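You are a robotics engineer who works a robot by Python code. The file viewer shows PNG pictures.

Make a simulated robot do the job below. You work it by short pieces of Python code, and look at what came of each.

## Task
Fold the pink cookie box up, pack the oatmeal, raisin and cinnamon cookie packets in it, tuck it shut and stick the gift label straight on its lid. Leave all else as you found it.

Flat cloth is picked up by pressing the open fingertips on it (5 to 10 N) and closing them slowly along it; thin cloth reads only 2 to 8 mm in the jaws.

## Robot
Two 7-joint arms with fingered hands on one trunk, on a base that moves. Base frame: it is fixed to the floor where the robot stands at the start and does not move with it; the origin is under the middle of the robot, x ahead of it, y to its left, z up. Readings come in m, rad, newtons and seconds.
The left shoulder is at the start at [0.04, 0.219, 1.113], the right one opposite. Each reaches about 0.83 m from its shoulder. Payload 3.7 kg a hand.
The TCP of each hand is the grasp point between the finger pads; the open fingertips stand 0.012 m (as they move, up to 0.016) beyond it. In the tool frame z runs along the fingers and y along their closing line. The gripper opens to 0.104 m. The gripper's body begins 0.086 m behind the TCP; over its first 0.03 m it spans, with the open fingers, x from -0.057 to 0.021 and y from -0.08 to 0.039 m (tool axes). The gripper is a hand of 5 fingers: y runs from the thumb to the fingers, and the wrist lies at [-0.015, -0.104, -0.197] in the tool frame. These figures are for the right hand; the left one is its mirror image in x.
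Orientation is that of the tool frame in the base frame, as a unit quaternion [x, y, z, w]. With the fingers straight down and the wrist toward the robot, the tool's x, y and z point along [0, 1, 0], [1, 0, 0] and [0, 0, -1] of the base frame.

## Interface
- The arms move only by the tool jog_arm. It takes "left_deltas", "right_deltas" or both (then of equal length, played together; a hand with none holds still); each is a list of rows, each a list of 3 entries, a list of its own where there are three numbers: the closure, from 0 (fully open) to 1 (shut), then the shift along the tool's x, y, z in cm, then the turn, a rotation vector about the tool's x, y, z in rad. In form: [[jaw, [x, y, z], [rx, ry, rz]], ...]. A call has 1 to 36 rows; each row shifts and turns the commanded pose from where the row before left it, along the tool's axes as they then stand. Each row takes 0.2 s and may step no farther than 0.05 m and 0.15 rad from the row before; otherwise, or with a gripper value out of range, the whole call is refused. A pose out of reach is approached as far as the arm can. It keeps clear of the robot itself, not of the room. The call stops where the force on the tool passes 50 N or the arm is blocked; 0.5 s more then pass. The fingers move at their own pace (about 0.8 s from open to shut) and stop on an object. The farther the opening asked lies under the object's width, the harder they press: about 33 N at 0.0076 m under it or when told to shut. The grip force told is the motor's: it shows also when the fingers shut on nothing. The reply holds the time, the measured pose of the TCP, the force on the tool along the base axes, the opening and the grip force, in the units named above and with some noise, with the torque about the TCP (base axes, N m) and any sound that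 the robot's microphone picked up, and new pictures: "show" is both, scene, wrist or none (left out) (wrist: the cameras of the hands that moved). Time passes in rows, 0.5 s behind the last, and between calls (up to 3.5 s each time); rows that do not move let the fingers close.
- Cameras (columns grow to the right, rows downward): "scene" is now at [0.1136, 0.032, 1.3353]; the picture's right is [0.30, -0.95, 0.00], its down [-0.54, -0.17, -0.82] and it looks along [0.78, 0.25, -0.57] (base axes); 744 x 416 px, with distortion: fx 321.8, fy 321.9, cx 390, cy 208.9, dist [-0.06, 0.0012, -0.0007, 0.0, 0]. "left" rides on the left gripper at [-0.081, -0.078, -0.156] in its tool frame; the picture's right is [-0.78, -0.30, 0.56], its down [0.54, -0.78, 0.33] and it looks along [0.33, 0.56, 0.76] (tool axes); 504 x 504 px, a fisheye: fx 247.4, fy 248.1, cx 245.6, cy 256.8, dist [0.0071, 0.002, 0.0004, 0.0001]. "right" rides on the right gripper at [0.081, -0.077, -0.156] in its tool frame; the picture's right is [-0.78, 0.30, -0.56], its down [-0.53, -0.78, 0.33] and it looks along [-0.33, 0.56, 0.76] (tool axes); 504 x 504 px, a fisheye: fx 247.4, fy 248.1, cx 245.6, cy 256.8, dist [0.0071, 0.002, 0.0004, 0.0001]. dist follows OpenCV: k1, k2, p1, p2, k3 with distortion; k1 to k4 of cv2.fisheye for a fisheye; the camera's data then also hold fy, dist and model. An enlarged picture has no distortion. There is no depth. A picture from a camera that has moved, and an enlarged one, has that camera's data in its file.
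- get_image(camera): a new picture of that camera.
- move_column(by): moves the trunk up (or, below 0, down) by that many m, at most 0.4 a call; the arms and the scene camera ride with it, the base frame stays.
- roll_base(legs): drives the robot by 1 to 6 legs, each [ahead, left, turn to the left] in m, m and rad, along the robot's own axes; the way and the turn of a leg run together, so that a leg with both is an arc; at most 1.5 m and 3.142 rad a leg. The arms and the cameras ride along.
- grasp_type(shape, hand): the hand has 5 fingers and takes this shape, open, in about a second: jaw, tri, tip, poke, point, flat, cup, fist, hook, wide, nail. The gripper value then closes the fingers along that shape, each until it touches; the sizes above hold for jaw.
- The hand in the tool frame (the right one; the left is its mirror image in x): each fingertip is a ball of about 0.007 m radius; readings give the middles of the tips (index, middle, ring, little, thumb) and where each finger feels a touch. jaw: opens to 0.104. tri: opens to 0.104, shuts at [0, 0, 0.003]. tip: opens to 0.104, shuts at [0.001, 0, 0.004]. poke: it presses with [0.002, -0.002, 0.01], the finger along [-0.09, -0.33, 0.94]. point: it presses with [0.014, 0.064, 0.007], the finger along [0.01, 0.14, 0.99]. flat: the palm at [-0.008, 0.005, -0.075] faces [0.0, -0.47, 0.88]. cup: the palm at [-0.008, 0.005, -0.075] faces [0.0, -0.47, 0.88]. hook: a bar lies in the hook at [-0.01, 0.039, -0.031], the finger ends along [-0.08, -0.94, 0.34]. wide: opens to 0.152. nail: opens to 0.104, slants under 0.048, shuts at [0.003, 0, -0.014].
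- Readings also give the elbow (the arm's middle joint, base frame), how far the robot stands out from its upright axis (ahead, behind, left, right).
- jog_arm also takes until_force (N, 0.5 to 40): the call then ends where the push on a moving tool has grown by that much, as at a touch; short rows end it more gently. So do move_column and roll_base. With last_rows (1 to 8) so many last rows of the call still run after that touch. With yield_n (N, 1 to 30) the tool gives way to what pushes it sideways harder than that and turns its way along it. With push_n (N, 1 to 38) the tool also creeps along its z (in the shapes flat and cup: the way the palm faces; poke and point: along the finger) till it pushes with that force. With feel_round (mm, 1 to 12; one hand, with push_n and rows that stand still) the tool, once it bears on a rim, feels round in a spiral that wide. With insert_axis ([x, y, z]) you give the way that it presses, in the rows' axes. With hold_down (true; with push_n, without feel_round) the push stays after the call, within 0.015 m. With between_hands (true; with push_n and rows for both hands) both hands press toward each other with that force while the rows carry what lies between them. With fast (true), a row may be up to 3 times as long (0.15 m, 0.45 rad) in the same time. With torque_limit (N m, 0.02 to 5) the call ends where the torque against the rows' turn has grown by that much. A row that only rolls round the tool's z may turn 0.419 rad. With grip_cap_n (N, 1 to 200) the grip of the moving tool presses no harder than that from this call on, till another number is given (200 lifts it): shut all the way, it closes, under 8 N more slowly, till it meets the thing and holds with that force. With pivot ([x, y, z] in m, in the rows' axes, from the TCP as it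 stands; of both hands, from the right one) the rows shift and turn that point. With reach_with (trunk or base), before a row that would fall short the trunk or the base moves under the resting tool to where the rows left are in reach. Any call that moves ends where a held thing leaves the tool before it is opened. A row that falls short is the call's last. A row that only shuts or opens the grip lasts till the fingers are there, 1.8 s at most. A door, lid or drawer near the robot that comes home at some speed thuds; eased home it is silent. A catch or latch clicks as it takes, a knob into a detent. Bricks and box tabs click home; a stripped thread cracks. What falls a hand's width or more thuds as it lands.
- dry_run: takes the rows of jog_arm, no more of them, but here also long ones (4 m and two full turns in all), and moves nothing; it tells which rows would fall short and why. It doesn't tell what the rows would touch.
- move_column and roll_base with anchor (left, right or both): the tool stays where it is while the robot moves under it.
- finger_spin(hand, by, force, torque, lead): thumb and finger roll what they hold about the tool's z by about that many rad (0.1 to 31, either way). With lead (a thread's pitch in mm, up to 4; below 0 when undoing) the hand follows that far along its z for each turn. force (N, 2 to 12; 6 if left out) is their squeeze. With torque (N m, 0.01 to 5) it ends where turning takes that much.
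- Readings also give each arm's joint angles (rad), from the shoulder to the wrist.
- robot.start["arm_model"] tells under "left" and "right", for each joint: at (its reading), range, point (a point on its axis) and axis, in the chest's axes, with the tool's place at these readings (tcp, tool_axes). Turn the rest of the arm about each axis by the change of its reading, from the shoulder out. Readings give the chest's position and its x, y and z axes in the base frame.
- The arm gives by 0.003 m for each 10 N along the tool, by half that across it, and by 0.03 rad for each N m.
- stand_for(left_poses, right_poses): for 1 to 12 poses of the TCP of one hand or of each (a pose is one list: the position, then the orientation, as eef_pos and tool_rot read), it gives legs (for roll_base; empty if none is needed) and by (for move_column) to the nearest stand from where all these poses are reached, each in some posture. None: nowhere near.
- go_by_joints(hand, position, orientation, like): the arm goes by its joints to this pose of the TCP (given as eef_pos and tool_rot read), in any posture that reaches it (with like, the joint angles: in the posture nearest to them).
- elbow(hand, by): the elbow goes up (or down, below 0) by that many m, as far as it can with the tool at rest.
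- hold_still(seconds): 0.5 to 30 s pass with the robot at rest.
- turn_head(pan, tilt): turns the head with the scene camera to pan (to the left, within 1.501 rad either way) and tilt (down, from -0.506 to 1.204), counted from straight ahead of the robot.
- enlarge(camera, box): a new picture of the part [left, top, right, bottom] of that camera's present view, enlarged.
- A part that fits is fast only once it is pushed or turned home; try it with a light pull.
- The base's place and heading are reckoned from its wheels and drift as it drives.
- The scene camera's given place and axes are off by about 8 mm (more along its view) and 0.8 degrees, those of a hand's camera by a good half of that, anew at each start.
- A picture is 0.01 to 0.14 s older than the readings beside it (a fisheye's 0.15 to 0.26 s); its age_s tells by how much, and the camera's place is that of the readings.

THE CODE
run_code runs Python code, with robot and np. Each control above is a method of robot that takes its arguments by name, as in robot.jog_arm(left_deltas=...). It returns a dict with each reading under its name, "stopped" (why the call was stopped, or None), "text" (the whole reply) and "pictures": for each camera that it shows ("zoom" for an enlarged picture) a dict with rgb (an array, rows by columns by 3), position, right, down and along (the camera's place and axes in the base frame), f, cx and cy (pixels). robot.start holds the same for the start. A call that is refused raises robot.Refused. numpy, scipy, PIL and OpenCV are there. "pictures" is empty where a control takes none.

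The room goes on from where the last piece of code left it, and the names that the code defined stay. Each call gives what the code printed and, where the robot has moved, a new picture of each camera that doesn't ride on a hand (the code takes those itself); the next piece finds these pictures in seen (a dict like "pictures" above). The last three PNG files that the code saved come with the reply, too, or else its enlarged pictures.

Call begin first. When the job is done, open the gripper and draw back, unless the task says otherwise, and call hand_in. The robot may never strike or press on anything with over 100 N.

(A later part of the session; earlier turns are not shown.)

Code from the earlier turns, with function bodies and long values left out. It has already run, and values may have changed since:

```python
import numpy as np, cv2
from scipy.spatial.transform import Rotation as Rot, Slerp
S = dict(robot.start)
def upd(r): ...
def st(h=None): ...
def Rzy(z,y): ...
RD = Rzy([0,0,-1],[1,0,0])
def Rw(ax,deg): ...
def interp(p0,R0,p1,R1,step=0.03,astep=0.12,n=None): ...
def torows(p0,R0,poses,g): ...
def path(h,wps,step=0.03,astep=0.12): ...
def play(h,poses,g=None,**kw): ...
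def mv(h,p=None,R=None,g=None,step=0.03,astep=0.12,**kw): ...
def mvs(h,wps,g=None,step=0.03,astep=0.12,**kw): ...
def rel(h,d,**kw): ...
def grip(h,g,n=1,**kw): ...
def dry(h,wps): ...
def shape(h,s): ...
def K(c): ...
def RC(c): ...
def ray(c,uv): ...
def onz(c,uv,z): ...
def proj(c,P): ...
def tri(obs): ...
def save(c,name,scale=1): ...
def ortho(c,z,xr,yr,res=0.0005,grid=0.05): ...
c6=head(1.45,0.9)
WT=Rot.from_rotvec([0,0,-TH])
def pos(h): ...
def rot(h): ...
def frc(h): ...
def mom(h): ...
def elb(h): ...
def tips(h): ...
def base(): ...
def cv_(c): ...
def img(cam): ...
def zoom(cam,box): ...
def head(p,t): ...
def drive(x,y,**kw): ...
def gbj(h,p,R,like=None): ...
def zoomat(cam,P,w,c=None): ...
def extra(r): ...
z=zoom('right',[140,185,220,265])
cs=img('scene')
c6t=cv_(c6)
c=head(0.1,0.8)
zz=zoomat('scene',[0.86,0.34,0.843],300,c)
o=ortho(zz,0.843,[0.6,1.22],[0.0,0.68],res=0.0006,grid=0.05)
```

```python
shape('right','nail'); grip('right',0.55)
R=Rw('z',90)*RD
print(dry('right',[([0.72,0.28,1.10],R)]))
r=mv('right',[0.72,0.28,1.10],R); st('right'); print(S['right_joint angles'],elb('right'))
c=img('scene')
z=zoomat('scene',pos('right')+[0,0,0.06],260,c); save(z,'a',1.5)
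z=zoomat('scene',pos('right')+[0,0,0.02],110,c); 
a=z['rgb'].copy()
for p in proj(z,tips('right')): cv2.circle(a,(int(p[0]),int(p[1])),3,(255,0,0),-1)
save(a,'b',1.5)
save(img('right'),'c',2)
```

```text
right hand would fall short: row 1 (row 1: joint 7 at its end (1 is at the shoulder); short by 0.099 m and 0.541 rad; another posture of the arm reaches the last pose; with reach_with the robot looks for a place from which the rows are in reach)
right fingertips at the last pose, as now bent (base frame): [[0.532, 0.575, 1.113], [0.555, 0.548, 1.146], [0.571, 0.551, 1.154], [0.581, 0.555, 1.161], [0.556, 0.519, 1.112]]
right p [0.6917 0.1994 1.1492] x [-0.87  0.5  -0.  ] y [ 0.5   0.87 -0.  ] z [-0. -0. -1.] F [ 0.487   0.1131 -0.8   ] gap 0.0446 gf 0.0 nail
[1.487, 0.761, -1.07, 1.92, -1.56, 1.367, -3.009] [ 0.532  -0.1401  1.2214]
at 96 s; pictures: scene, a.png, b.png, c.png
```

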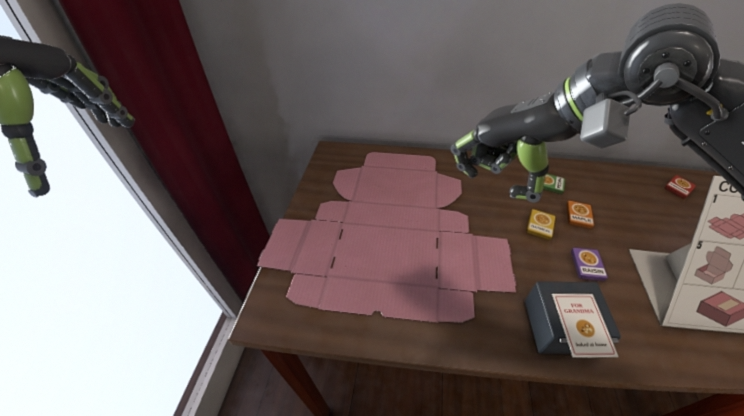

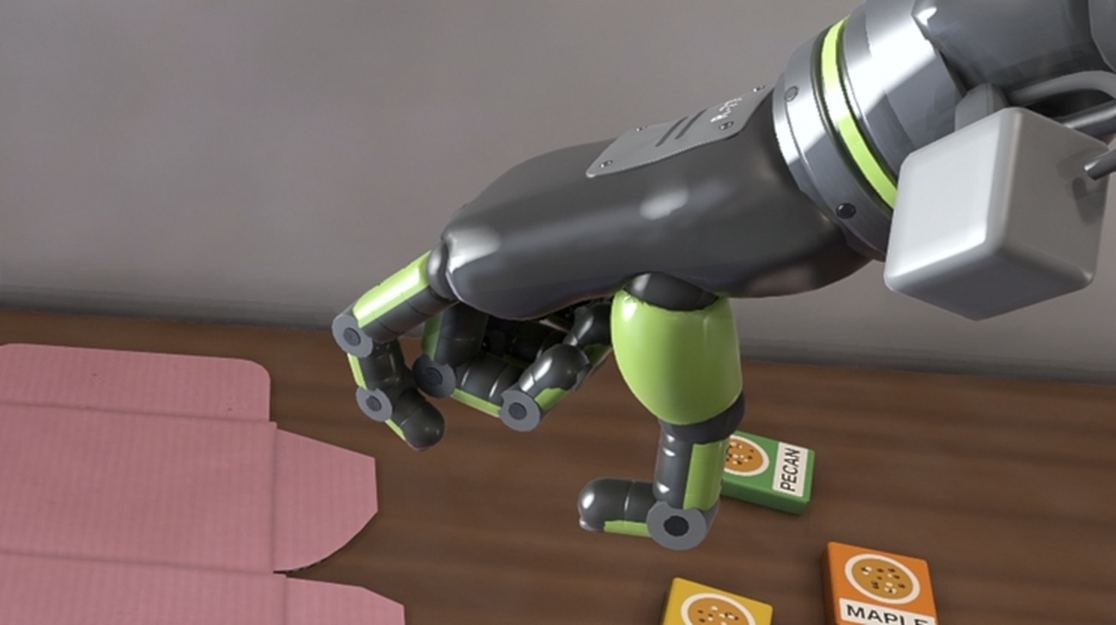

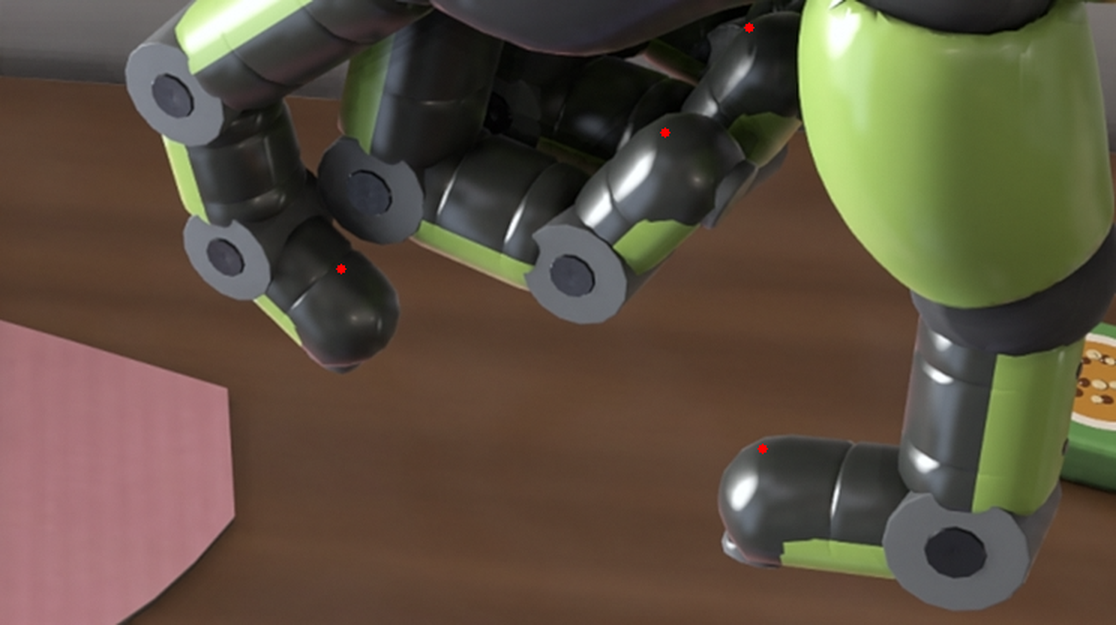

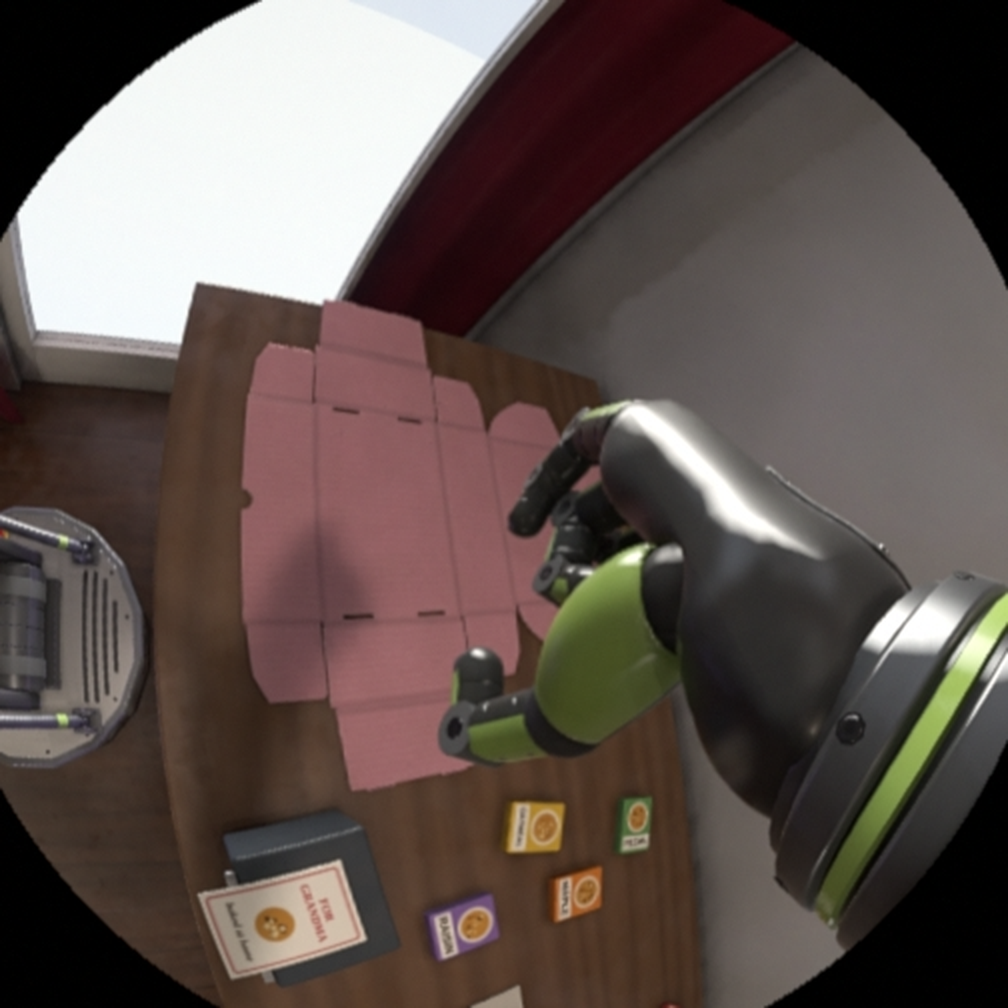

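```python
helper3 = r'''
from scipy.optimize import least_squares
AM=robot.start['arm_model']
def _rod(a,t):
    x,y,z=a; c,s=np.cos(t),np.sin(t); C=1-c
    return np.array([[c+x*x*C,x*y*C-z*s,x*z*C+y*s],[y*x*C+z*s,c+y*y*C,y*z*C-x*s],[z*x*C-y*s,z*y*C+x*s,c+z*z*C]])
_AM={h:dict(at=np.array(AM[h]['at']),pt=np.array(AM[h]['point']),ax=np.array(AM[h]['axis'])/np.linalg.norm(AM[h]['axis'],axis=1,keepdims=True),rg=np.array(AM[h]['range']),tcp=np.array(AM[h]['tcp']),R=Rot.from_matrix(np.array(AM[h]['tool_axes']).T).as_matrix()) for h in AM}
def chest():
    return WT.apply(S['chest position']), WT.as_matrix()@Rot.from_matrix(np.array(S['chest axes']).T).as_matrix()
def fk(h,q,ch=None):
    m=_AM[h]; t,R=ch or chest(); pts=[];axs=[]
    for i in range(7):
        pts.append(R@m['pt'][i]+t); axs.append(R@m['ax'][i])
        Ri=_rod(m['ax'][i],q[i]-m['at'][i]); t=t+R@(m['pt'][i]-Ri@m['pt'][i]); R=R@Ri
    return R@m['tcp']+t, R@m['R'], np.array(pts), np.array(axs)
def qq(h): return np.array(S[h+'_joint angles'],float)
def ik(h,p,R,q0,ch=None,it=60,mid=0.0):
    m=_AM[h]; q=np.array(q0,float); Rm=R.as_matrix(); ch=ch or chest(); lo,hi=m['rg'][:,0]+0.03,m['rg'][:,1]-0.03
    for k in range(it):
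        t,Rr,pts,axs=fk(h,q,ch); e=np.r_[p-t,0.3*Rot.from_matrix(Rm@Rr.T).as_rotvec()]
        if np.linalg.norm(e)<2e-4 and (mid==0 or k>it//2): break
        J=np.r_[np.cross(axs,t-pts).T,0.3*axs.T]
        for _ in range(2):
            Ji=J.T@np.linalg.inv(J@J.T+1e-4*np.eye(6)); dq=Ji@e
            if mid and k<=it//2:
                g=-( (q-(lo+hi)/2)/((hi-lo)/2))**5*mid; dq+=g-Ji@(J@g)
            bad=((q<=lo+1e-6)&(dq<0))|((q>=hi-1e-6)&(dq>0))
            if not bad.any(): break
            J=J.copy(); J[:,bad]=0
        n=np.abs(dq).max()
        if n>0.3: dq*=0.3/n
        q=np.clip(q+dq,lo,hi)
    return q,np.linalg.norm(e)
def margin(h,q):
    rg=_AM[h]['rg']; return np.minimum(q-rg[:,0],rg[:,1]-q).min()
def sols(h,p,R,n=30,ch=None,show=6):
    rg=_AM[h]['rg']; rs=np.random.RandomState(0); out=[]
    for i in range(n):
        q0=qq(h) if i==0 else rs.uniform(rg[:,0]*0.8,rg[:,1]*0.8)
        q,e=ik(h,np.array(p,float),R,q0,ch,it=100,mid=0.3)
        if e<1e-3 and not any(np.abs(q-o).max()<0.4 for o in out): out.append(q)
    out.sort(key=lambda q:-margin(h,q))
    for q in out[:show]: print(q.round(2),'m %.2f'%margin(h,q),'elbow',fk(h,q,ch)[2][3].round(2))
    return out
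def qs(h=None):
    for hh in ([h] if h else ['left','right']): print(hh,qq(hh),'elbow',elb(hh))
'''
open('helper3.py','w').write(helper3); exec(helper3)
for h in ['left','right']:
    t,R,pts,axs=fk(h,qq(h)); print(t,pos(h),Rot.from_matrix(R.T@rot(h).as_matrix()).magnitude(),pts[3],elb(h))
for yaw in [-45,0,45,90,135]:
    print('yaw',yaw); sols('right',[0.72,0.25,0.9],Rw('z',yaw)*RD,show=4)
```

```text
[0.5825 0.6434 1.2552] [0.5813 0.6454 1.2529] 0.0019804924666721995 [0.3057 0.8145 1.2747] [0.3037 0.8152 1.2757]
[0.6915 0.1983 1.1511] [0.6917 0.1994 1.1492] 0.003498862931280232 [ 0.5353 -0.1379  1.2224] [ 0.532  -0.1401  1.2214]
yaw -45
[ 1.6   0.1  -2.06  1.62 -2.02  1.56 -0.7 ] m 0.45 elbow [0.61 0.06 1.23]
[ 1.42  0.18 -1.83  1.62  0.92 -1.74  2.33] m 0.26 elbow [0.6  0.03 1.18]
[ 0.42 -0.26 -0.55  1.62 -0.67 -1.91  1.12] m 0.09 elbow [0.43 0.16 0.96]
[ 0.37 -0.35 -0.46  1.62  2.35  1.84 -2.11] m 0.05 elbow [0.41 0.18 0.96]
yaw 0
[ 1.48  0.41 -1.93  1.87 -2.45  1.28 -1.38] m 0.41 elbow [ 0.59 -0.04  1.2 ]
[ 0.78  0.37 -1.09  1.87  0.28 -1.62  1.14] m 0.39 elbow [ 0.51 -0.03  1.02]
[ 0.47  0.13 -0.71  1.87 -0.03 -1.67  0.73] m 0.34 elbow [0.45 0.04 0.96]
[ 0.27 -0.2  -0.39  1.87  2.81  1.59 -2.82] m 0.05 elbow [0.39 0.14 0.94]
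yaw 45
[ 1.06  0.62 -1.37  1.82  0.86 -0.99  0.49] m 0.69 elbow [ 0.53 -0.1   1.1 ]
[ 0.75  0.5  -0.95  1.82  0.75 -1.21  0.25] m 0.69 elbow [ 0.5  -0.07  1.03]
[ 1.45  0.6  -1.86  1.82 -2.23  0.72 -2.37] m 0.63 elbow [ 0.56 -0.09  1.19]
[ 0.41  0.07 -0.38  1.82 -2.71  1.54  2.9 ] m 0.10 elbow [0.43 0.05 0.95]
yaw 90
[ 0.95  0.49 -1.06  1.5   1.44 -1.21 -0.77] m 0.80 elbow [ 0.53 -0.06  1.07]
[ 1.42  0.55 -1.79  1.5  -1.2   0.76  2.31] m 0.69 elbow [ 0.57 -0.08  1.19]
yaw 135
[ 1.34  0.3  -1.63  1.05 -1.04  1.39  1.45] m 0.62 elbow [ 0.59 -0.    1.16]
[ 1.2   0.28 -1.33  1.05  1.84 -1.53 -1.63] m 0.47 elbow [ 0.58 -0.    1.12]
at 96 s; pictures: none, as the robot has not moved
```

```python
for yaw in [45,0,-45,-90,-135]:
    print('yaw',yaw); sols('left',[0.72,0.42,0.9],Rw('z',yaw)*RD,show=4)
qs()
R=Rw('z',45)*RD; p=np.array([0.66,0.16,1.15])
so=sols('right',p,R)
```

```text
yaw 45
[ 1.62  0.37 -2.09  1.81 -2.15  1.5  -0.78] m 0.47 elbow [0.58 0.61 1.24]
[ 1.3   0.47 -1.69  1.81  0.73 -1.75  2.14] m 0.26 elbow [0.56 0.63 1.15]
[ 0.34 -0.16 -0.37  1.81 -0.63 -1.83  0.88] m 0.18 elbow [0.4  0.45 0.95]
[ 0.31 -0.24 -0.3   1.81  2.43  1.77 -2.33] m 0.16 elbow [0.39 0.42 0.95]
yaw 0
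[ 0.82  0.67 -1.12  1.98  0.45 -1.42  1.11] m 0.54 elbow [0.47 0.69 1.06]
[ 0.41  0.34 -0.55  1.98  0.17 -1.58  0.61] m 0.42 elbow [0.41 0.6  0.96]
[ 1.35  0.72 -1.77  1.98 -2.54  1.2  -1.64] m 0.33 elbow [0.52 0.7  1.18]
[ 0.22 -0.37  0.02  1.98  2.83  1.52  2.96] m 0.03 elbow [0.37 0.39 0.95]
yaw -45
[ 1.09  0.85 -1.4   1.84  1.08 -0.83  0.23] m 0.68 elbow [0.47 0.73 1.13]
[ 0.63  0.67 -0.76  1.84  0.94 -1.18 -0.03] m 0.68 elbow [0.44 0.69 1.04]
[ 1.53  0.82 -1.98  1.84 -2.01  0.55 -2.69] m 0.31 elbow [0.5  0.72 1.22]
[ 0.39  0.27 -0.26  1.84 -2.47  1.53  2.77] m 0.23 elbow [0.41 0.59 0.96]
yaw -90
[ 1.31  0.73 -1.61  1.48 -1.18  0.95  2.07] m 0.93 elbow [0.51 0.7  1.17]
[ 0.92  0.65 -0.99  1.48  1.58 -1.28 -0.99] m 0.73 elbow [0.49 0.68 1.08]
[ 0.57  0.03  0.01  1.48  0.73 -1.97 -1.29] m 0.03 elbow [0.47 0.51 0.98]
yaw -135
[ 1.36  0.46 -1.65  1.08 -1.02  1.48  1.29] m 0.53 elbow [0.56 0.63 1.17]
[ 1.21  0.45 -1.36  1.08  1.9  -1.6  -1.8 ] m 0.41 elbow [0.55 0.63 1.14]
[ 1.73 -0.37  2.54  1.08  1.11  1.52  0.3 ] m 0.03 elbow [0.58 0.4  1.27]
[ 1.73 -0.37  2.54  1.08 -2.03 -1.52 -2.85] m 0.03 elbow [0.58 0.4  1.27]
left [-0.696  1.676  1.513  2.114  1.689 -1.698  0.642] elbow [0.3037 0.8152 1.2757]
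right [ 1.487  0.761 -1.07   1.92  -1.56   1.367 -3.009] elbow [ 0.532  -0.1401  1.2214]
[ 1.6   0.95 -1.18  2.14  1.53 -1.33  0.46] m 0.37 elbow [ 0.49 -0.18  1.25]
[ 1.75  0.98 -1.36  2.14 -1.57  1.23 -2.68] m 0.32 elbow [ 0.48 -0.18  1.27]
[-0.66  2.27  0.9   2.14  1.85 -0.75  0.38] m 0.29 elbow [ 0.44 -0.17  1.4 ]
at 96 s; pictures: none, as the robot has not moved
```

```python
r=gbj('right',p,R,like=[1.5,0.9,-1.2,2.14,1.5,-1.3,0.46]); st('right'); qs('right'); extra(r)
r=mv('right',[0.62,0.12,1.05],R); qs('right')
shape('left','poke'); grip('left',0.0)
RL=Rw('z',-45)*RD
print(dry('left',[([0.785,0.42,0.95],RL)]))
r=mv('left',[0.785,0.42,0.95],RL); st(); qs()
```

```text
right p [0.6596 0.1606 1.1496] x [-0.71  0.71  0.  ] y [0.71 0.71 0.  ] z [ 0.  0. -1.] F [ 0.0511 -0.1319  0.8   ] gap 0.0446 gf 0.1 nail
right [ 1.524  0.942 -1.098  2.147  1.506 -1.363  0.452] elbow [ 0.4947 -0.1742  1.2378]
right [ 1.248  1.196 -1.164  2.358  1.314 -1.124  0.41 ] elbow [ 0.4245 -0.2223  1.2038]
left hand would fall short: row 1 (row 1: joint 1, 2 at its end (1 is at the shoulder); short by 0.021 m and 0.035 rad; another posture of the arm reaches the last pose; with reach_with the robot looks for a place from which the rows are in reach)
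left fingertips at the last pose, as now bent (base frame): [[0.548, 0.698, 0.947], [0.549, 0.71, 0.997], [0.552, 0.726, 1.005], [0.555, 0.737, 1.012], [0.544, 0.695, 0.991]]
left p [0.7742 0.4289 0.9638] x [0.68 0.73 0.  ] y [ 0.73 -0.68  0.  ] z [ 0.  0. -1.] F [ 0.5382 -0.0188  0.4   ] gap 0.0 gf 0.1 poke
right p [0.6208 0.1205 1.0493] x [-0.7   0.71  0.  ] y [0.71 0.7  0.  ] z [ 0.  0. -1.] F [-0.6808  0.191   0.4   ] gap 0.0446 gf 0.0 nail
left [-1.159  2.555  0.7    1.689  1.766 -0.29   0.185] elbow [0.5274 0.672  1.3324]
right [ 1.302  1.206 -1.218  2.367  1.318 -1.112  0.433] elbow [ 0.4223 -0.2228  1.2052]
at 108 s; pictures: scene
```

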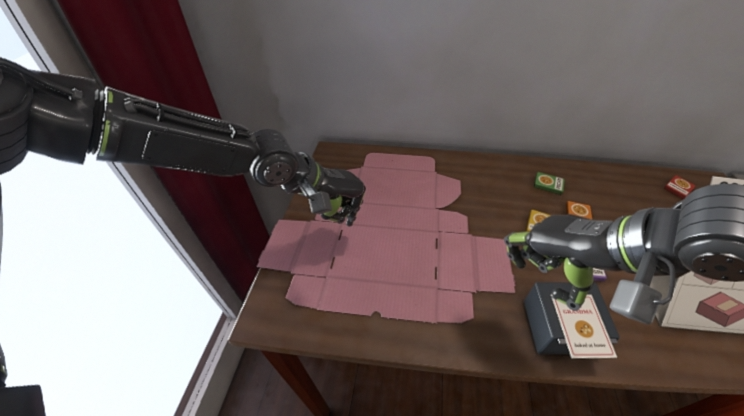

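```python
r=mv('left',[0.62,0.50,1.12],RL); st('left'); qs('left')
p=np.array([0.62,0.50,1.12])
q1,e=ik('left',p,RL,[1.2,1.3,-1.2,2.2,1.3,-1.1,0.3]); print(q1,e)
q0=qq('left')
for s in np.linspace(0,1,9):
    t,Rr,pts,_=fk('left',q0+(q1-q0)*s); print(t.round(3),pts[3].round(3),pts[5].round(3))
```

```text
left p [0.6199 0.501  1.1196] x [ 0.71  0.71 -0.  ] y [ 0.71 -0.71  0.  ] z [ 0. -0. -1.] F [-0.2609 -1.0872  0.3   ] gap 0.0 gf 0.1 poke
left [-0.456  1.993  0.604  2.238  1.901 -0.778  0.059] elbow [0.3455 0.7889 1.3548]
[ 1.3926  1.2721 -1.0537  2.238   1.6414 -1.2357  0.1723] 3.618494461071697e-06
[0.619 0.499 1.121] [0.347 0.786 1.355] [0.556 0.584 1.319]
[0.618 0.539 1.128] [0.313 0.798 1.34 ] [0.543 0.617 1.324]
[0.613 0.565 1.129] [0.289 0.807 1.316] [0.531 0.641 1.322]
[0.61  0.576 1.125] [0.278 0.814 1.288] [0.524 0.657 1.316]
[0.609 0.574 1.12 ] [0.28  0.817 1.259] [0.524 0.661 1.308]
[0.61  0.561 1.116] [0.295 0.817 1.235] [0.529 0.655 1.302]
[0.614 0.541 1.115] [0.319 0.815 1.22 ] [0.539 0.638 1.302]
[0.617 0.519 1.116] [0.349 0.809 1.217] [0.549 0.614 1.307]
[0.62 0.5  1.12] [0.38  0.801 1.227] [0.557 0.584 1.317]
at 111 s; pictures: scene
```

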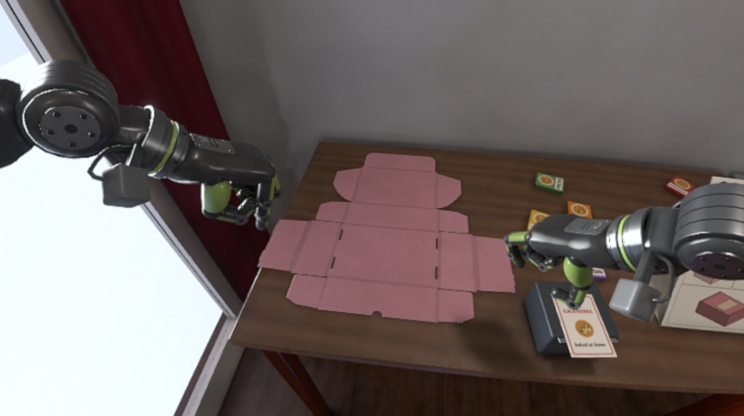

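```python
r=gbj('left',p,RL,like=q1); qs('left')
r=mv('left',[0.785,0.42,0.90],RL); st('left'); qs('left')
r=mv('left',[0.785,0.42,0.868],RL)
r=mv('left',[0.785,0.42,0.835],RL,step=0.002,until_force=2.5); st('left'); print(tips('left')[0]); print(r['text'])
r=upd(robot.hold_still(seconds=0.5)); st('left'); print(tips('left')[0])
c=img('scene'); z=zoomat('scene',tips('left')[0],90,c); a=z['rgb'].copy()
for p_ in proj(z,tips('left')): cv2.circle(a,(int(p_[0]),int(p_[1])),3,(255,0,0),-1)
save(a,'a',1.5)
```

```text
left [ 1.405  1.262 -1.026  2.236  1.658 -1.267  0.182] elbow [0.3819 0.8004 1.2175]
left p [0.7857 0.4163 0.898 ] x [ 0.71  0.7  -0.  ] y [ 0.7  -0.71 -0.01] z [-0.01  0.   -1.  ] F [-0.0511  0.1319 -0.4   ] gap 0.0 gf 0.0 poke
left [ 1.1    0.698 -1.297  1.553  1.218 -0.883  0.   ] elbow [0.502  0.6976 1.1197]
stopped: stopped in row 11 (left hand): the force on the tool changed by as much as was asked; the commanded pose now lies on the row's line, as far along as the tool got
left p [0.7853 0.4216 0.853 ] x [0.7  0.71 0.  ] y [ 0.71 -0.7   0.01] z [ 0. -0. -1.] F [-0.3956 -0.1534  2.2   ] gap 0.0 gf 0.1 poke
STOPPED: stopped in row 11 (left hand): the force on the tool changed by as much as was asked; the commanded pose now lies on the row's line, as far along as the tool got
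[0.7827 0.4197 0.8501]
clock: 121.6
left_eef_pos: [0.5484, 0.7027, 0.853]
left_tool_rot: [0.823, 0.567, 0.002, 0.002]
left_contact_force: [-0.3, -0.3, 2.2]
left_moment: [0.01, 0.04, 0.01]
left_finger_gap: 0.0
left_gripper_force: 0.1
left_shape: poke
left_fingertips: [[-0.0032, -0.0005, 0.0029], [0.0092, -0.0041, -0.047], [0.0257, -0.0073, -0.055], [0.0367, -0.0081, -0.0611], [-0.0053, -0.0032, -0.0413]]
left_touch: [[-0.0058, 0.0027, 0.0106], -, -, -, -]
left_joint angles: [1.018, 0.682, -1.306, 1.491, 1.18, -0.785, -0.037]
left_elbow: [0.1721, 0.8327, 1.0994]
right_eef_pos: [0.5196, 0.3613, 1.0488]
right_tool_rot: [0.187, 0.982, 0.001, -0.001]
right_contact_force: [0.3, 0.6, 0.0]
right_moment: [0.0, -0.02, 0.02]
right_finger_gap: 0.0446
right_gripper_force: 0.0
right_shape: nail
right_fingertips: [[0.0006, 0.0297, -0.0145], [-0.0092, -0.0042, -0.0465], [-0.0249, -0.0065, -0.0548], [-0.0358, -0.0078, -0.0611], [0.0013, -0.0304, -0.0144]]
right_joint angles: [1.342, 1.206, -1.237, 2.363, 1.34, -1.115, 0.433]
right_elbow: [0.4777, -0.0363, 1.2034]
left joints allow a turn about the tool's z of: [1.396, -2.967]
trunk travel left (down, up): [-0.466, 0.005]
robot x, y, heading: [0.1123, 0.3572, 0.44]
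stands out: [0.607, 0.292, 0.478, 0.576]
chest position: [0.1116, 0.3566, 1.229]
chest axes: [[0.905, 0.4254, -0.0022], [-0.4254, 0.905, 0.0003], [0.0021, 0.0006, 1.0]]
head pan, tilt: [0.101, 0.798]
stopped in row 11 (left hand): the force on the tool changed by as much as was asked; the commanded pose now lies on the row's line, as far along as the tool got
left p [0.7836 0.4223 0.8536] x [0.7  0.71 0.  ] y [ 0.71 -0.7   0.01] z [ 0. -0. -1.] F [-0.8934 -0.0431  1.3   ] gap 0.0 gf 0.1 poke
[0.7829 0.42   0.8508]
at 122 s; pictures: scene, a.png
```

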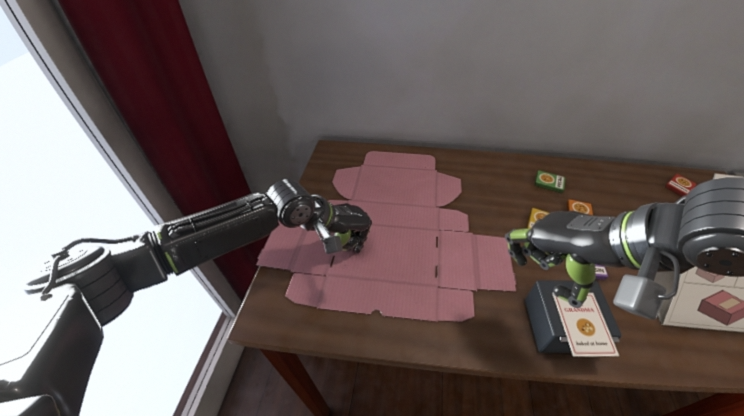

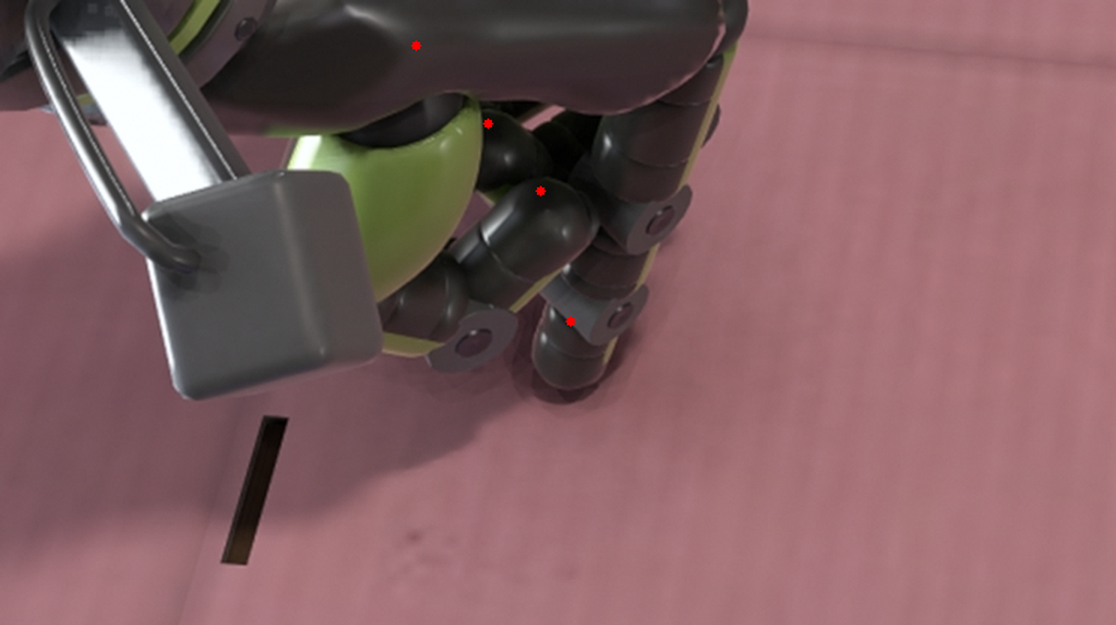

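```python
SL=np.array([[0.820,0.4715,0.843],[0.739,0.471,0.843],[0.822,0.242,0.843],[0.741,0.2415,0.843]])
from scipy import ndimage as ndi
def slots(c,SL=SL,win=0.035):
    out={}
    for i,P in enumerate(SL):
        res=0.0004
        o=ortho(c,0.843,[P[0]-win,P[0]+win],[P[1]-0.02,P[1]+0.02],res=res,grid=0).astype(float)
        g=o[...,0]; med=np.median(g)
        if med<70 or np.median(o[...,0]-o[...,1])<20: continue
        m=g<med*0.62; lab,n=ndi.label(m); cand=[]
        for k in range(1,n+1):
            vv,uu=np.nonzero(lab==k); L=(vv.max()-vv.min()+1)*res; W=(uu.max()-uu.min()+1)*res
            if 0.028<L<0.036 and 0.002<W<0.007 and vv.min()>0 and uu.min()>0 and vv.max()<g.shape[0]-1 and uu.max()<g.shape[1]-1: cand.append((vv.mean(),uu.mean()))
        if len(cand)==1:
            v,u=cand[0]; Q=np.array([P[0]+win-v*res,P[1]+0.02-u*res,0.843]); out[i]=(proj(c,Q)[0],Q)
    return out
OBS=[]
def look(cam):
    c=img(cam); uv=proj(c,SL); H,W=c['rgb'].shape[:2]; n=0
    for pair in ([0,1],[2,3]):
        m=uv[pair].mean(0); w=max(80,np.linalg.norm(uv[pair[0]]-uv[pair[1]])*(3.2 if cam=='scene' else 1.9))
        if not(20<m[0]<W-20 and 20<m[1]<H-20): continue
        z=zoomat(cam,SL[pair].mean(0),w,c)
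        for i,(u,Q) in slots(z).items():
            if i in pair: OBS.append((cam,c,i,ray(z,u)[0])); print(cam,i,Q.round(4),end='; ')
    print()
r=rel('left',[0,0,0.05])
r=mv('left',[0.62,0.55,1.05],RL)
for pn,tl in [(0.1,0.8),(0.6,0.9),(-0.4,0.6),(0.1,0.5),(0.1,1.0)]:
    head(pn,tl); robot.hold_still(seconds=0.5); look('scene')
head(0.1,0.8)
for p,yaw in [([0.72,0.42,1.0],-45),([0.74,0.42,0.95],-90),([0.70,0.45,1.05],0),([0.72,0.45,0.96],25),([0.82,0.42,1.05],-70),([0.68,0.38,0.92],-45)]:
    r=mv('left',p,Rw('z',yaw)*RD); robot.hold_still(seconds=0.5); look('left')
r=mv('left',[0.62,0.55,1.05],RL); qs()
for p,yaw in [([0.72,0.26,1.0],45),([0.74,0.27,0.96],90),([0.70,0.25,1.05],0),([0.72,0.25,0.98],-25),([0.82,0.28,1.05],70),([0.68,0.33,0.94],45)]:
    r=mv('right',p,Rw('z',yaw)*RD); robot.hold_still(seconds=0.5); look('right')
r=mv('right',[0.62,0.15,1.05],Rw('z',45)*RD); qs()
save(img('right'),'a')
```

```text
scene 0 [0.8265 0.4715 0.843 ]; scene 1 [0.7452 0.4707 0.843 ]; scene 2 [0.8282 0.242  0.843 ]; scene 3 [0.7473 0.2412 0.843 ]; 
scene 0 [0.8271 0.4667 0.843 ]; scene 1 [0.7458 0.4659 0.843 ]; scene 2 [0.8286 0.237  0.843 ]; scene 3 [0.7474 0.2363 0.843 ]; 
scene 0 [0.8287 0.476  0.843 ]; scene 1 [0.7473 0.4751 0.843 ]; scene 2 [0.8305 0.2469 0.843 ]; scene 3 [0.7492 0.2461 0.843 ]; 
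scene 0 [0.8241 0.4726 0.843 ]; scene 1 [0.743  0.4717 0.843 ]; scene 2 [0.8265 0.2441 0.843 ]; scene 3 [0.7453 0.2433 0.843 ]; 
scene 0 [0.8284 0.4709 0.843 ]; scene 1 [0.7463 0.4701 0.843 ]; scene 2 [0.8307 0.2409 0.843 ]; scene 3 [0.7484 0.2401 0.843 ]; 
left 1 [0.7478 0.4694 0.843 ]; left 2 [0.8326 0.2412 0.843 ]; left 3 [0.7515 0.2398 0.843 ]; 
left 0 [0.83   0.4735 0.843 ]; left 1 [0.7482 0.4721 0.843 ]; left 3 [0.7522 0.2424 0.843 ]; 
left 0 [0.8299 0.4674 0.843 ]; left 1 [0.7491 0.466  0.843 ]; left 2 [0.8342 0.2389 0.843 ]; left 3 [0.7532 0.2374 0.843 ]; 
left 0 [0.8314 0.4667 0.843 ]; left 1 [0.7504 0.4654 0.843 ]; left 2 [0.8359 0.2375 0.843 ]; left 3 [0.7546 0.2359 0.843 ]; 
left 0 [0.8288 0.4741 0.843 ]; left 1 [0.7468 0.4726 0.843 ]; left 2 [0.8322 0.2445 0.843 ]; left 3 [0.751 0.243 0.843]; 
left 2 [0.8339 0.2418 0.843 ]; left 3 [0.7526 0.2402 0.843 ]; 
left [ 1.22   1.449 -1.147  2.215  1.62  -1.012 -0.065] elbow [0.3222 0.8149 1.2218]
right [ 1.328  1.204 -1.248  2.36   1.321 -1.103  0.431] elbow [ 0.4239 -0.2242  1.2108]
right 0 [0.8303 0.4795 0.843 ]; right 1 [0.7476 0.4779 0.843 ]; right 2 [0.8359 0.2458 0.843 ]; right 3 [0.7531 0.2439 0.843 ]; 
right 1 [0.745  0.4741 0.843 ]; right 3 [0.7508 0.2409 0.843 ]; 
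right 0 [0.8319 0.482  0.843 ]; right 1 [0.7495 0.4803 0.843 ]; right 2 [0.8368 0.249  0.843 ]; right 3 [0.7547 0.247  0.843 ]; 
right 2 [0.8387 0.2494 0.843 ]; right 3 [0.7558 0.2475 0.843 ]; 
right 0 [0.8259 0.4745 0.843 ]; right 1 [0.7437 0.4729 0.843 ]; right 2 [0.8313 0.2427 0.843 ]; right 3 [0.7488 0.2409 0.843 ]; 
right 0 [0.8311 0.4787 0.843 ]; right 1 [0.7487 0.4773 0.843 ]; 
left [ 1.227  1.449 -1.14   2.217  1.625 -1.023 -0.061] elbow [0.3245 0.8152 1.2212]
right [ 1.447  1.101 -1.374  2.365  1.264 -1.112  0.559] elbow [ 0.4519 -0.2064  1.2179]
at 175 s; pictures: scene, a.png
```

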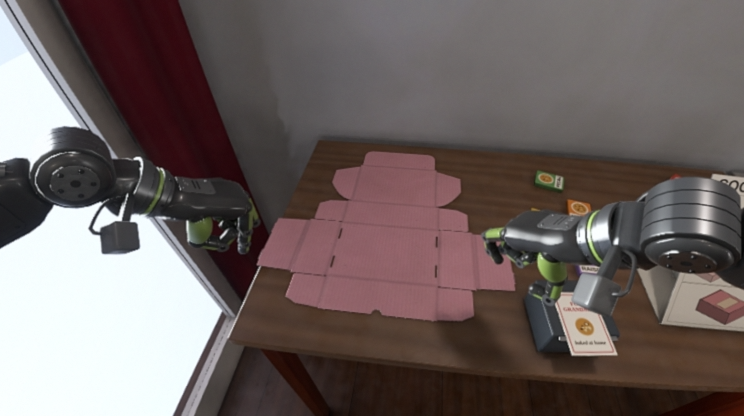

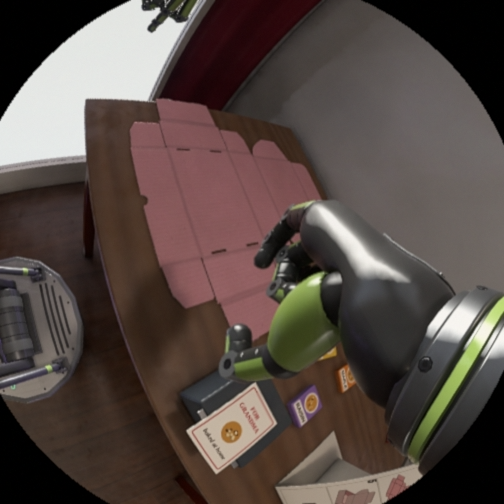

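```python
cams=['scene','left','right']
def resid(x):
    P=x[18:26].reshape(4,2); r=[]
    for cam,c,i,d in OBS:
        k=cams.index(cam)*6; M=RC(c); o=c['position']+M@x[k:k+3]; dd=M@Rot.from_rotvec(x[k+3:k+6]).apply(M.T@d)
        Q=o+dd*(x[26]-o[2])/dd[2]; r+=list((Q[:2]-P[i])/0.0006)
    for j in range(3):
        s=1 if j==0 else 0.6
        r+=list(x[j*6:j*6+3]/(0.007*s))+list(x[j*6+3:j*6+6]/(0.012*s))
    r.append((x[26]-0.843)/0.0007)
    return np.array(r)
x0=np.r_[np.zeros(18),SL[:,:2].ravel(),0.843]
sol=least_squares(resid,x0,loss='soft_l1'); x=sol.x
print(x[:18].reshape(3,6)); print(x[18:26].reshape(4,2),x[26]); rr=resid(x)[:2*len(OBS)]*0.6; print('rms mm',rr.std(),np.abs(rr).max())
print(np.sqrt(np.diag(np.linalg.inv(sol.jac.T@sol.jac))))
CAL={cams[j]:x[j*6:j*6+6].copy() for j in range(3)}
```

```text
[[ 0.0022 -0.0058  0.007  -0.0012 -0.0029 -0.0062]
 [-0.0023  0.0006  0.0041  0.001  -0.0018 -0.0005]
 [ 0.0017  0.0039  0.0092 -0.0008  0.0031  0.0051]]
[[0.8324 0.4713]
 [0.7514 0.47  ]
 [0.8363 0.243 ]
 [0.7553 0.2416]] 0.8431013760523879
rms mm 0.4775958022105092 1.4362217171836056
[0.0016 0.0017 0.0006 0.0023 0.0021 0.0007 0.0011 0.001  0.0008 0.0025 0.0028 0.0017 0.0012 0.0016 0.0009 0.0041 0.0032 0.0019 0.0004 0.0004 0.0003 0.0003
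 0.0003 0.0003 0.0003 0.0003 0.0006]
at 175 s; pictures: none, as the robot has not moved
```

```python
helper4 = r'''
_MT={'left':np.array([[-0.78,-0.30,0.56],[0.54,-0.78,0.33],[0.33,0.56,0.76]]).T,'right':np.array([[-0.78,0.30,-0.56],[-0.53,-0.78,0.33],[-0.33,0.56,0.76]]).T}
def cv_(c,cam='scene'):
    c=dict(c)
    for k in ('position','right','down','along'): c[k]=WT.apply(np.array(c[k],float))
    M=RC(c) if cam=='scene' else rot(cam).as_matrix()@Rot.from_matrix(_MT[cam]).as_matrix()
    x=CAL[cam]; c['position']=c['position']+M@x[:3]; Rr=Rot.from_rotvec(M@x[3:])
    for k in ('right','down','along'): c[k]=Rr.apply(c[k])
    return c
def img(cam):
    r=robot.get_image(camera=cam); return cv_(r['pictures'][cam],cam)
def zoom(cam,box):
    return cv_(robot.enlarge(camera=cam,box=[int(b) for b in box])['pictures']['zoom'],cam)
def mark(c,P,col=(255,0,0),r=3):
    a=(c['rgb'] if 'mk' not in c else c['mk']).copy()
    for p_ in proj(c,P): cv2.circle(a,(int(round(p_[0])),int(round(p_[1]))),r,col,-1)
    return a
def view(P,w=200,name='a',cam='scene',scale=1.5,pts=None):
    z=zoomat(cam,P,w); save(z if pts is None else mark(z,pts),name,scale); return z
def touch(h):
    for l in S['text'].split('\n'):
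        if l.startswith(h+'_touch'): return l
    return ''
def still(t=0.5): return upd(robot.hold_still(seconds=t))
'''
open('helper4.py','w').write(helper4); exec(helper4)
r=mv('right',[0.60,0.0,1.12],Rw('z',45)*RD)
c=img('scene'); zz=zoomat('scene',[0.78,0.32,0.843],400,c); save(zz,'a',1.5)
o=ortho(zz,0.843,[0.52,1.2],[-0.05,0.68],res=0.0007,grid=0.05); save(o,'b')
```

```text
at 177 s; pictures: scene, a.png, b.png
```

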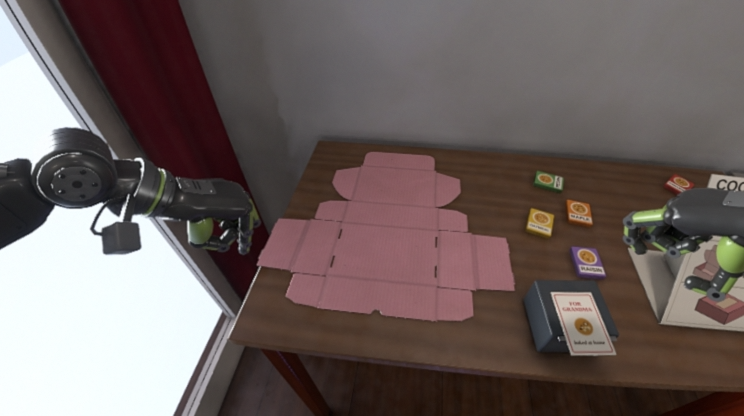

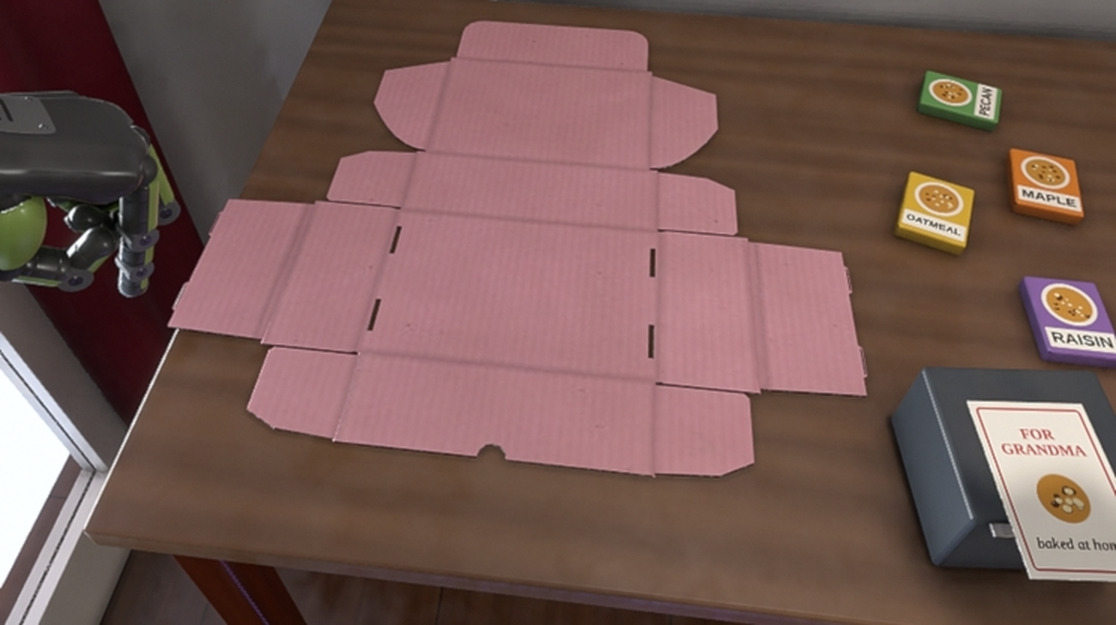

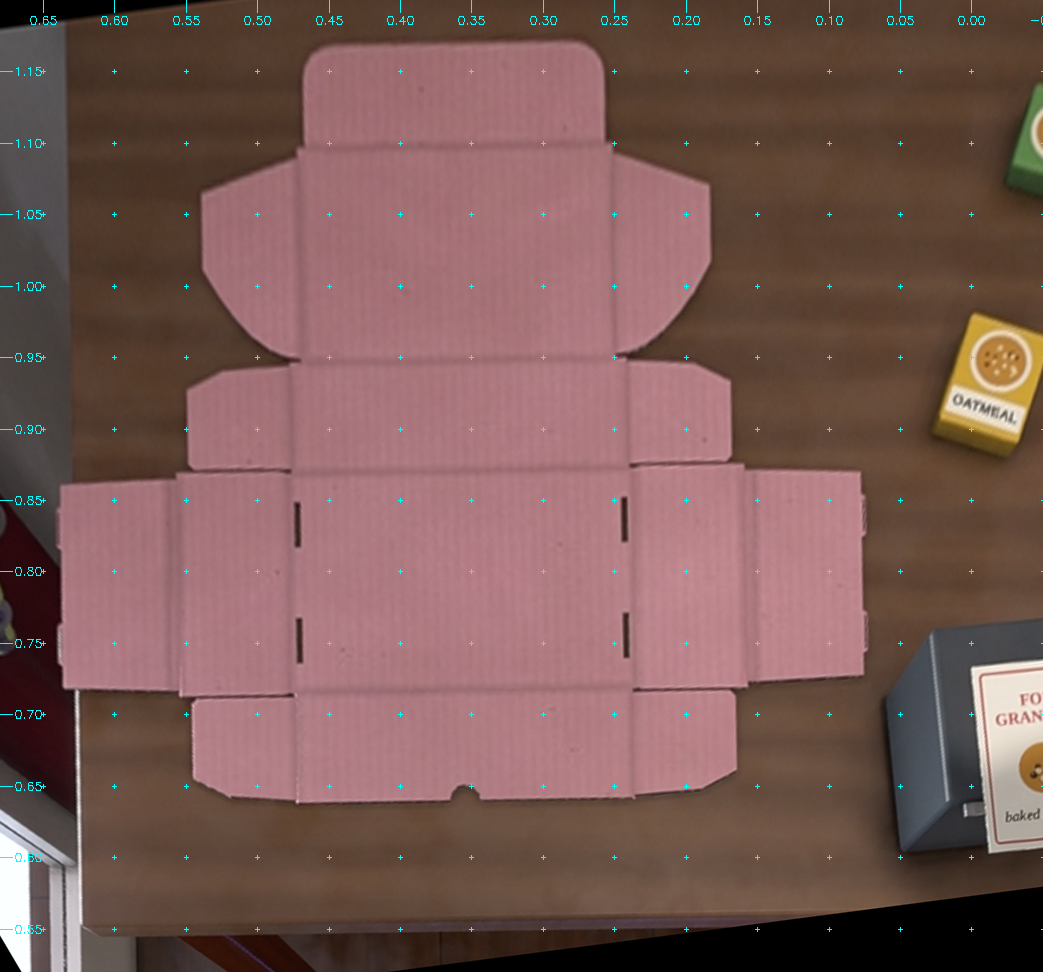

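```python
shape('left','jaw'); grip('left',0.0)
RL=Rw('z',-30)*RD
print(dry('left',[([0.84,0.36,0.95],RL),([0.84,0.36,0.855],RL),([0.725,0.385,0.855],RL)]))
r=mvs('left',[([0.84,0.36,0.95],RL),([0.84,0.36,0.872],RL)])
r=mv('left',[0.84,0.36,0.84],RL,step=0.003,until_force=3); st('left'); print(tips('left'),touch('left'))
r=mv('left',pos('left')+[-0.03,0.007,0],RL,step=0.006,push_n=5); st('left'); print(touch('left')); extra(r)
c=img('scene'); o=ortho(zoomat('scene',[0.76,0.32,0.843],400,c),0.843,[0.48,1.2],[-0.05,0.70],res=0.0008,grid=0.05); save(o,'b')
```

```text
every row is in reach
left fingertips at the last pose, as now bent (base frame): [[0.566, 0.632, 0.85], [0.569, 0.648, 0.849], [0.572, 0.665, 0.853], [0.57, 0.68, 0.872], [0.45, 0.65, 0.85]]
stopped: stopped in row 7 (left hand): the force on the tool changed by as much as was asked; the commanded pose now lies on the row's line, as far along as the tool got
left p [0.841  0.3574 0.8554] x [0.5  0.86 0.  ] y [ 0.86 -0.5  -0.  ] z [ 0.  0. -1.] F [-0.374  -0.6001 -0.8   ] gap 0.0983 gf 0.0 jaw
STOPPED: stopped in row 7 (left hand): the force on the tool changed by as much as was asked; the commanded pose now lies on the row's line, as far along as the tool got
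[[0.8881 0.3229 0.8522]
 [0.8985 0.3363 0.8512]
 [0.9071 0.3519 0.8554]
 [0.9116 0.3661 0.8746]
 [0.79   0.387  0.8536]] 
left p [0.8121 0.3631 0.854 ] x [ 0.5   0.87 -0.  ] y [ 0.87 -0.5   0.02] z [ 0.01 -0.01 -1.  ] F [ 1.4236 -0.7372  3.9   ] gap 0.0981 gf 0.0 jaw
left_touch: [-, [0.0127, 0.0629, 0.0113], -, -, -]
  | left joints allow a turn about the tool's z of: [1.222, -2.094]
at 185 s; pictures: scene, b.png
```

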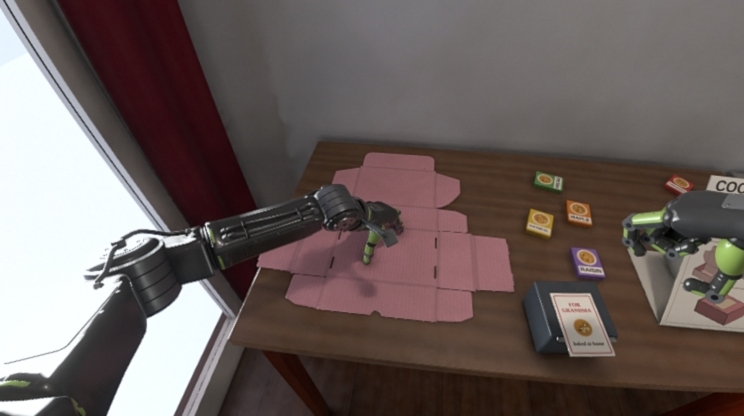

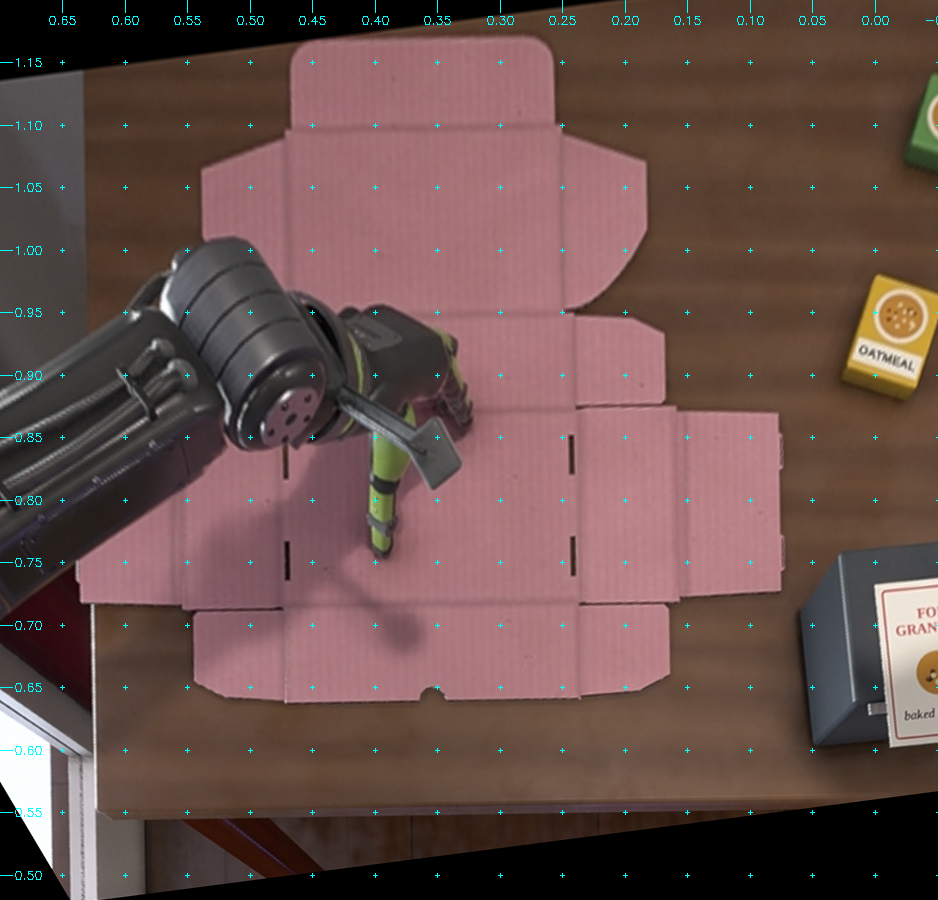

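```python
r=rel('left',[0,0,0.04])
shape('left','flat'); r=grip('left',0.0); print(S['left_fingertips'])
RL=Rw('z',-20)*RD
def tipto(h,P,R,off): return np.array(P,float)-R.apply(off)
off=np.array(S['left_fingertips'][1])
p=tipto('left',[0.865,0.355,0.87],RL,off); print(p)
r=mv('left',p,RL)
r=mv('left',p-[0,0,0.035],RL,step=0.003,until_force=5); st('left'); print(tips('left'),touch('left'))
r=mv('left',pos('left')+[0,0,-0.002],RL); st('left'); print(tips('left'),touch('left'))
r=mv('left',pos('left')+[-0.03,0.007,-0.001],RL,step=0.006); st('left'); print(touch('left')); extra(r)
c=img('scene'); o=ortho(zoomat('scene',[0.76,0.32,0.843],400,c),0.843,[0.48,1.2],[-0.05,0.70],res=0.0008,grid=0.05); save(o,'b')
```

```text
[[-0.0111, 0.0932, -0.0199], [0.0109, 0.106, -0.0195], [0.0326, 0.0978, -0.0239], [0.0542, 0.0719, -0.0315], [-0.0416, 0.0568, -0.0472]]
[0.7617 0.381  0.8505]
stopped: stopped in row 11 (left hand): the force on the tool changed by as much as was asked; the commanded pose now lies on the row's line, as far along as the tool got
left p [0.7644 0.3803 0.8256] x [0.34 0.94 0.  ] y [ 0.94 -0.34  0.01] z [ 0.01 -0.   -1.  ] F [-0.2529 -0.3256  2.6   ] gap 0.0001 gf 0.1 flat
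STOPPED: stopped in row 11 (left hand): the force on the tool changed by as much as was asked; the commanded pose now lies on the row's line, as far along as the tool got
[[0.8496 0.3375 0.8491]
 [0.8682 0.3531 0.8485]
 [0.8669 0.3784 0.8511]
 [0.8508 0.4062 0.8594]
 [0.8039 0.3234 0.8731]] left_touch: [-, [0.0101, 0.1071, -0.016], -, -, -]
left p [0.764  0.38   0.8259] x [0.34 0.94 0.  ] y [ 0.94 -0.34  0.01] z [ 0.01  0.   -1.  ] F [-1.6685  1.1731  6.3   ] gap 0.0001 gf 0.0 flat
[[0.8495 0.338  0.8489]
 [0.868  0.3537 0.8483]
 [0.8672 0.3775 0.851 ]
 [0.8505 0.4058 0.8596]
 [0.8036 0.3229 0.8731]] left_touch: [[-0.01, 0.0948, -0.0161], [0.0104, 0.107, -0.0162], -, -, -]
left p [0.7364 0.3876 0.8267] x [ 0.34  0.94 -0.  ] y [ 0.94 -0.34 -0.  ] z [-0. -0. -1.] F [ 2.3977 -0.511   6.2   ] gap 0.0962 gf 0.1 flat
left_touch: [-, [0.01, 0.1067, -0.0165], -, -, -]
  | left joints allow a turn about the tool's z of: [2.443, -2.967]
at 194 s; pictures: scene, b.png
```

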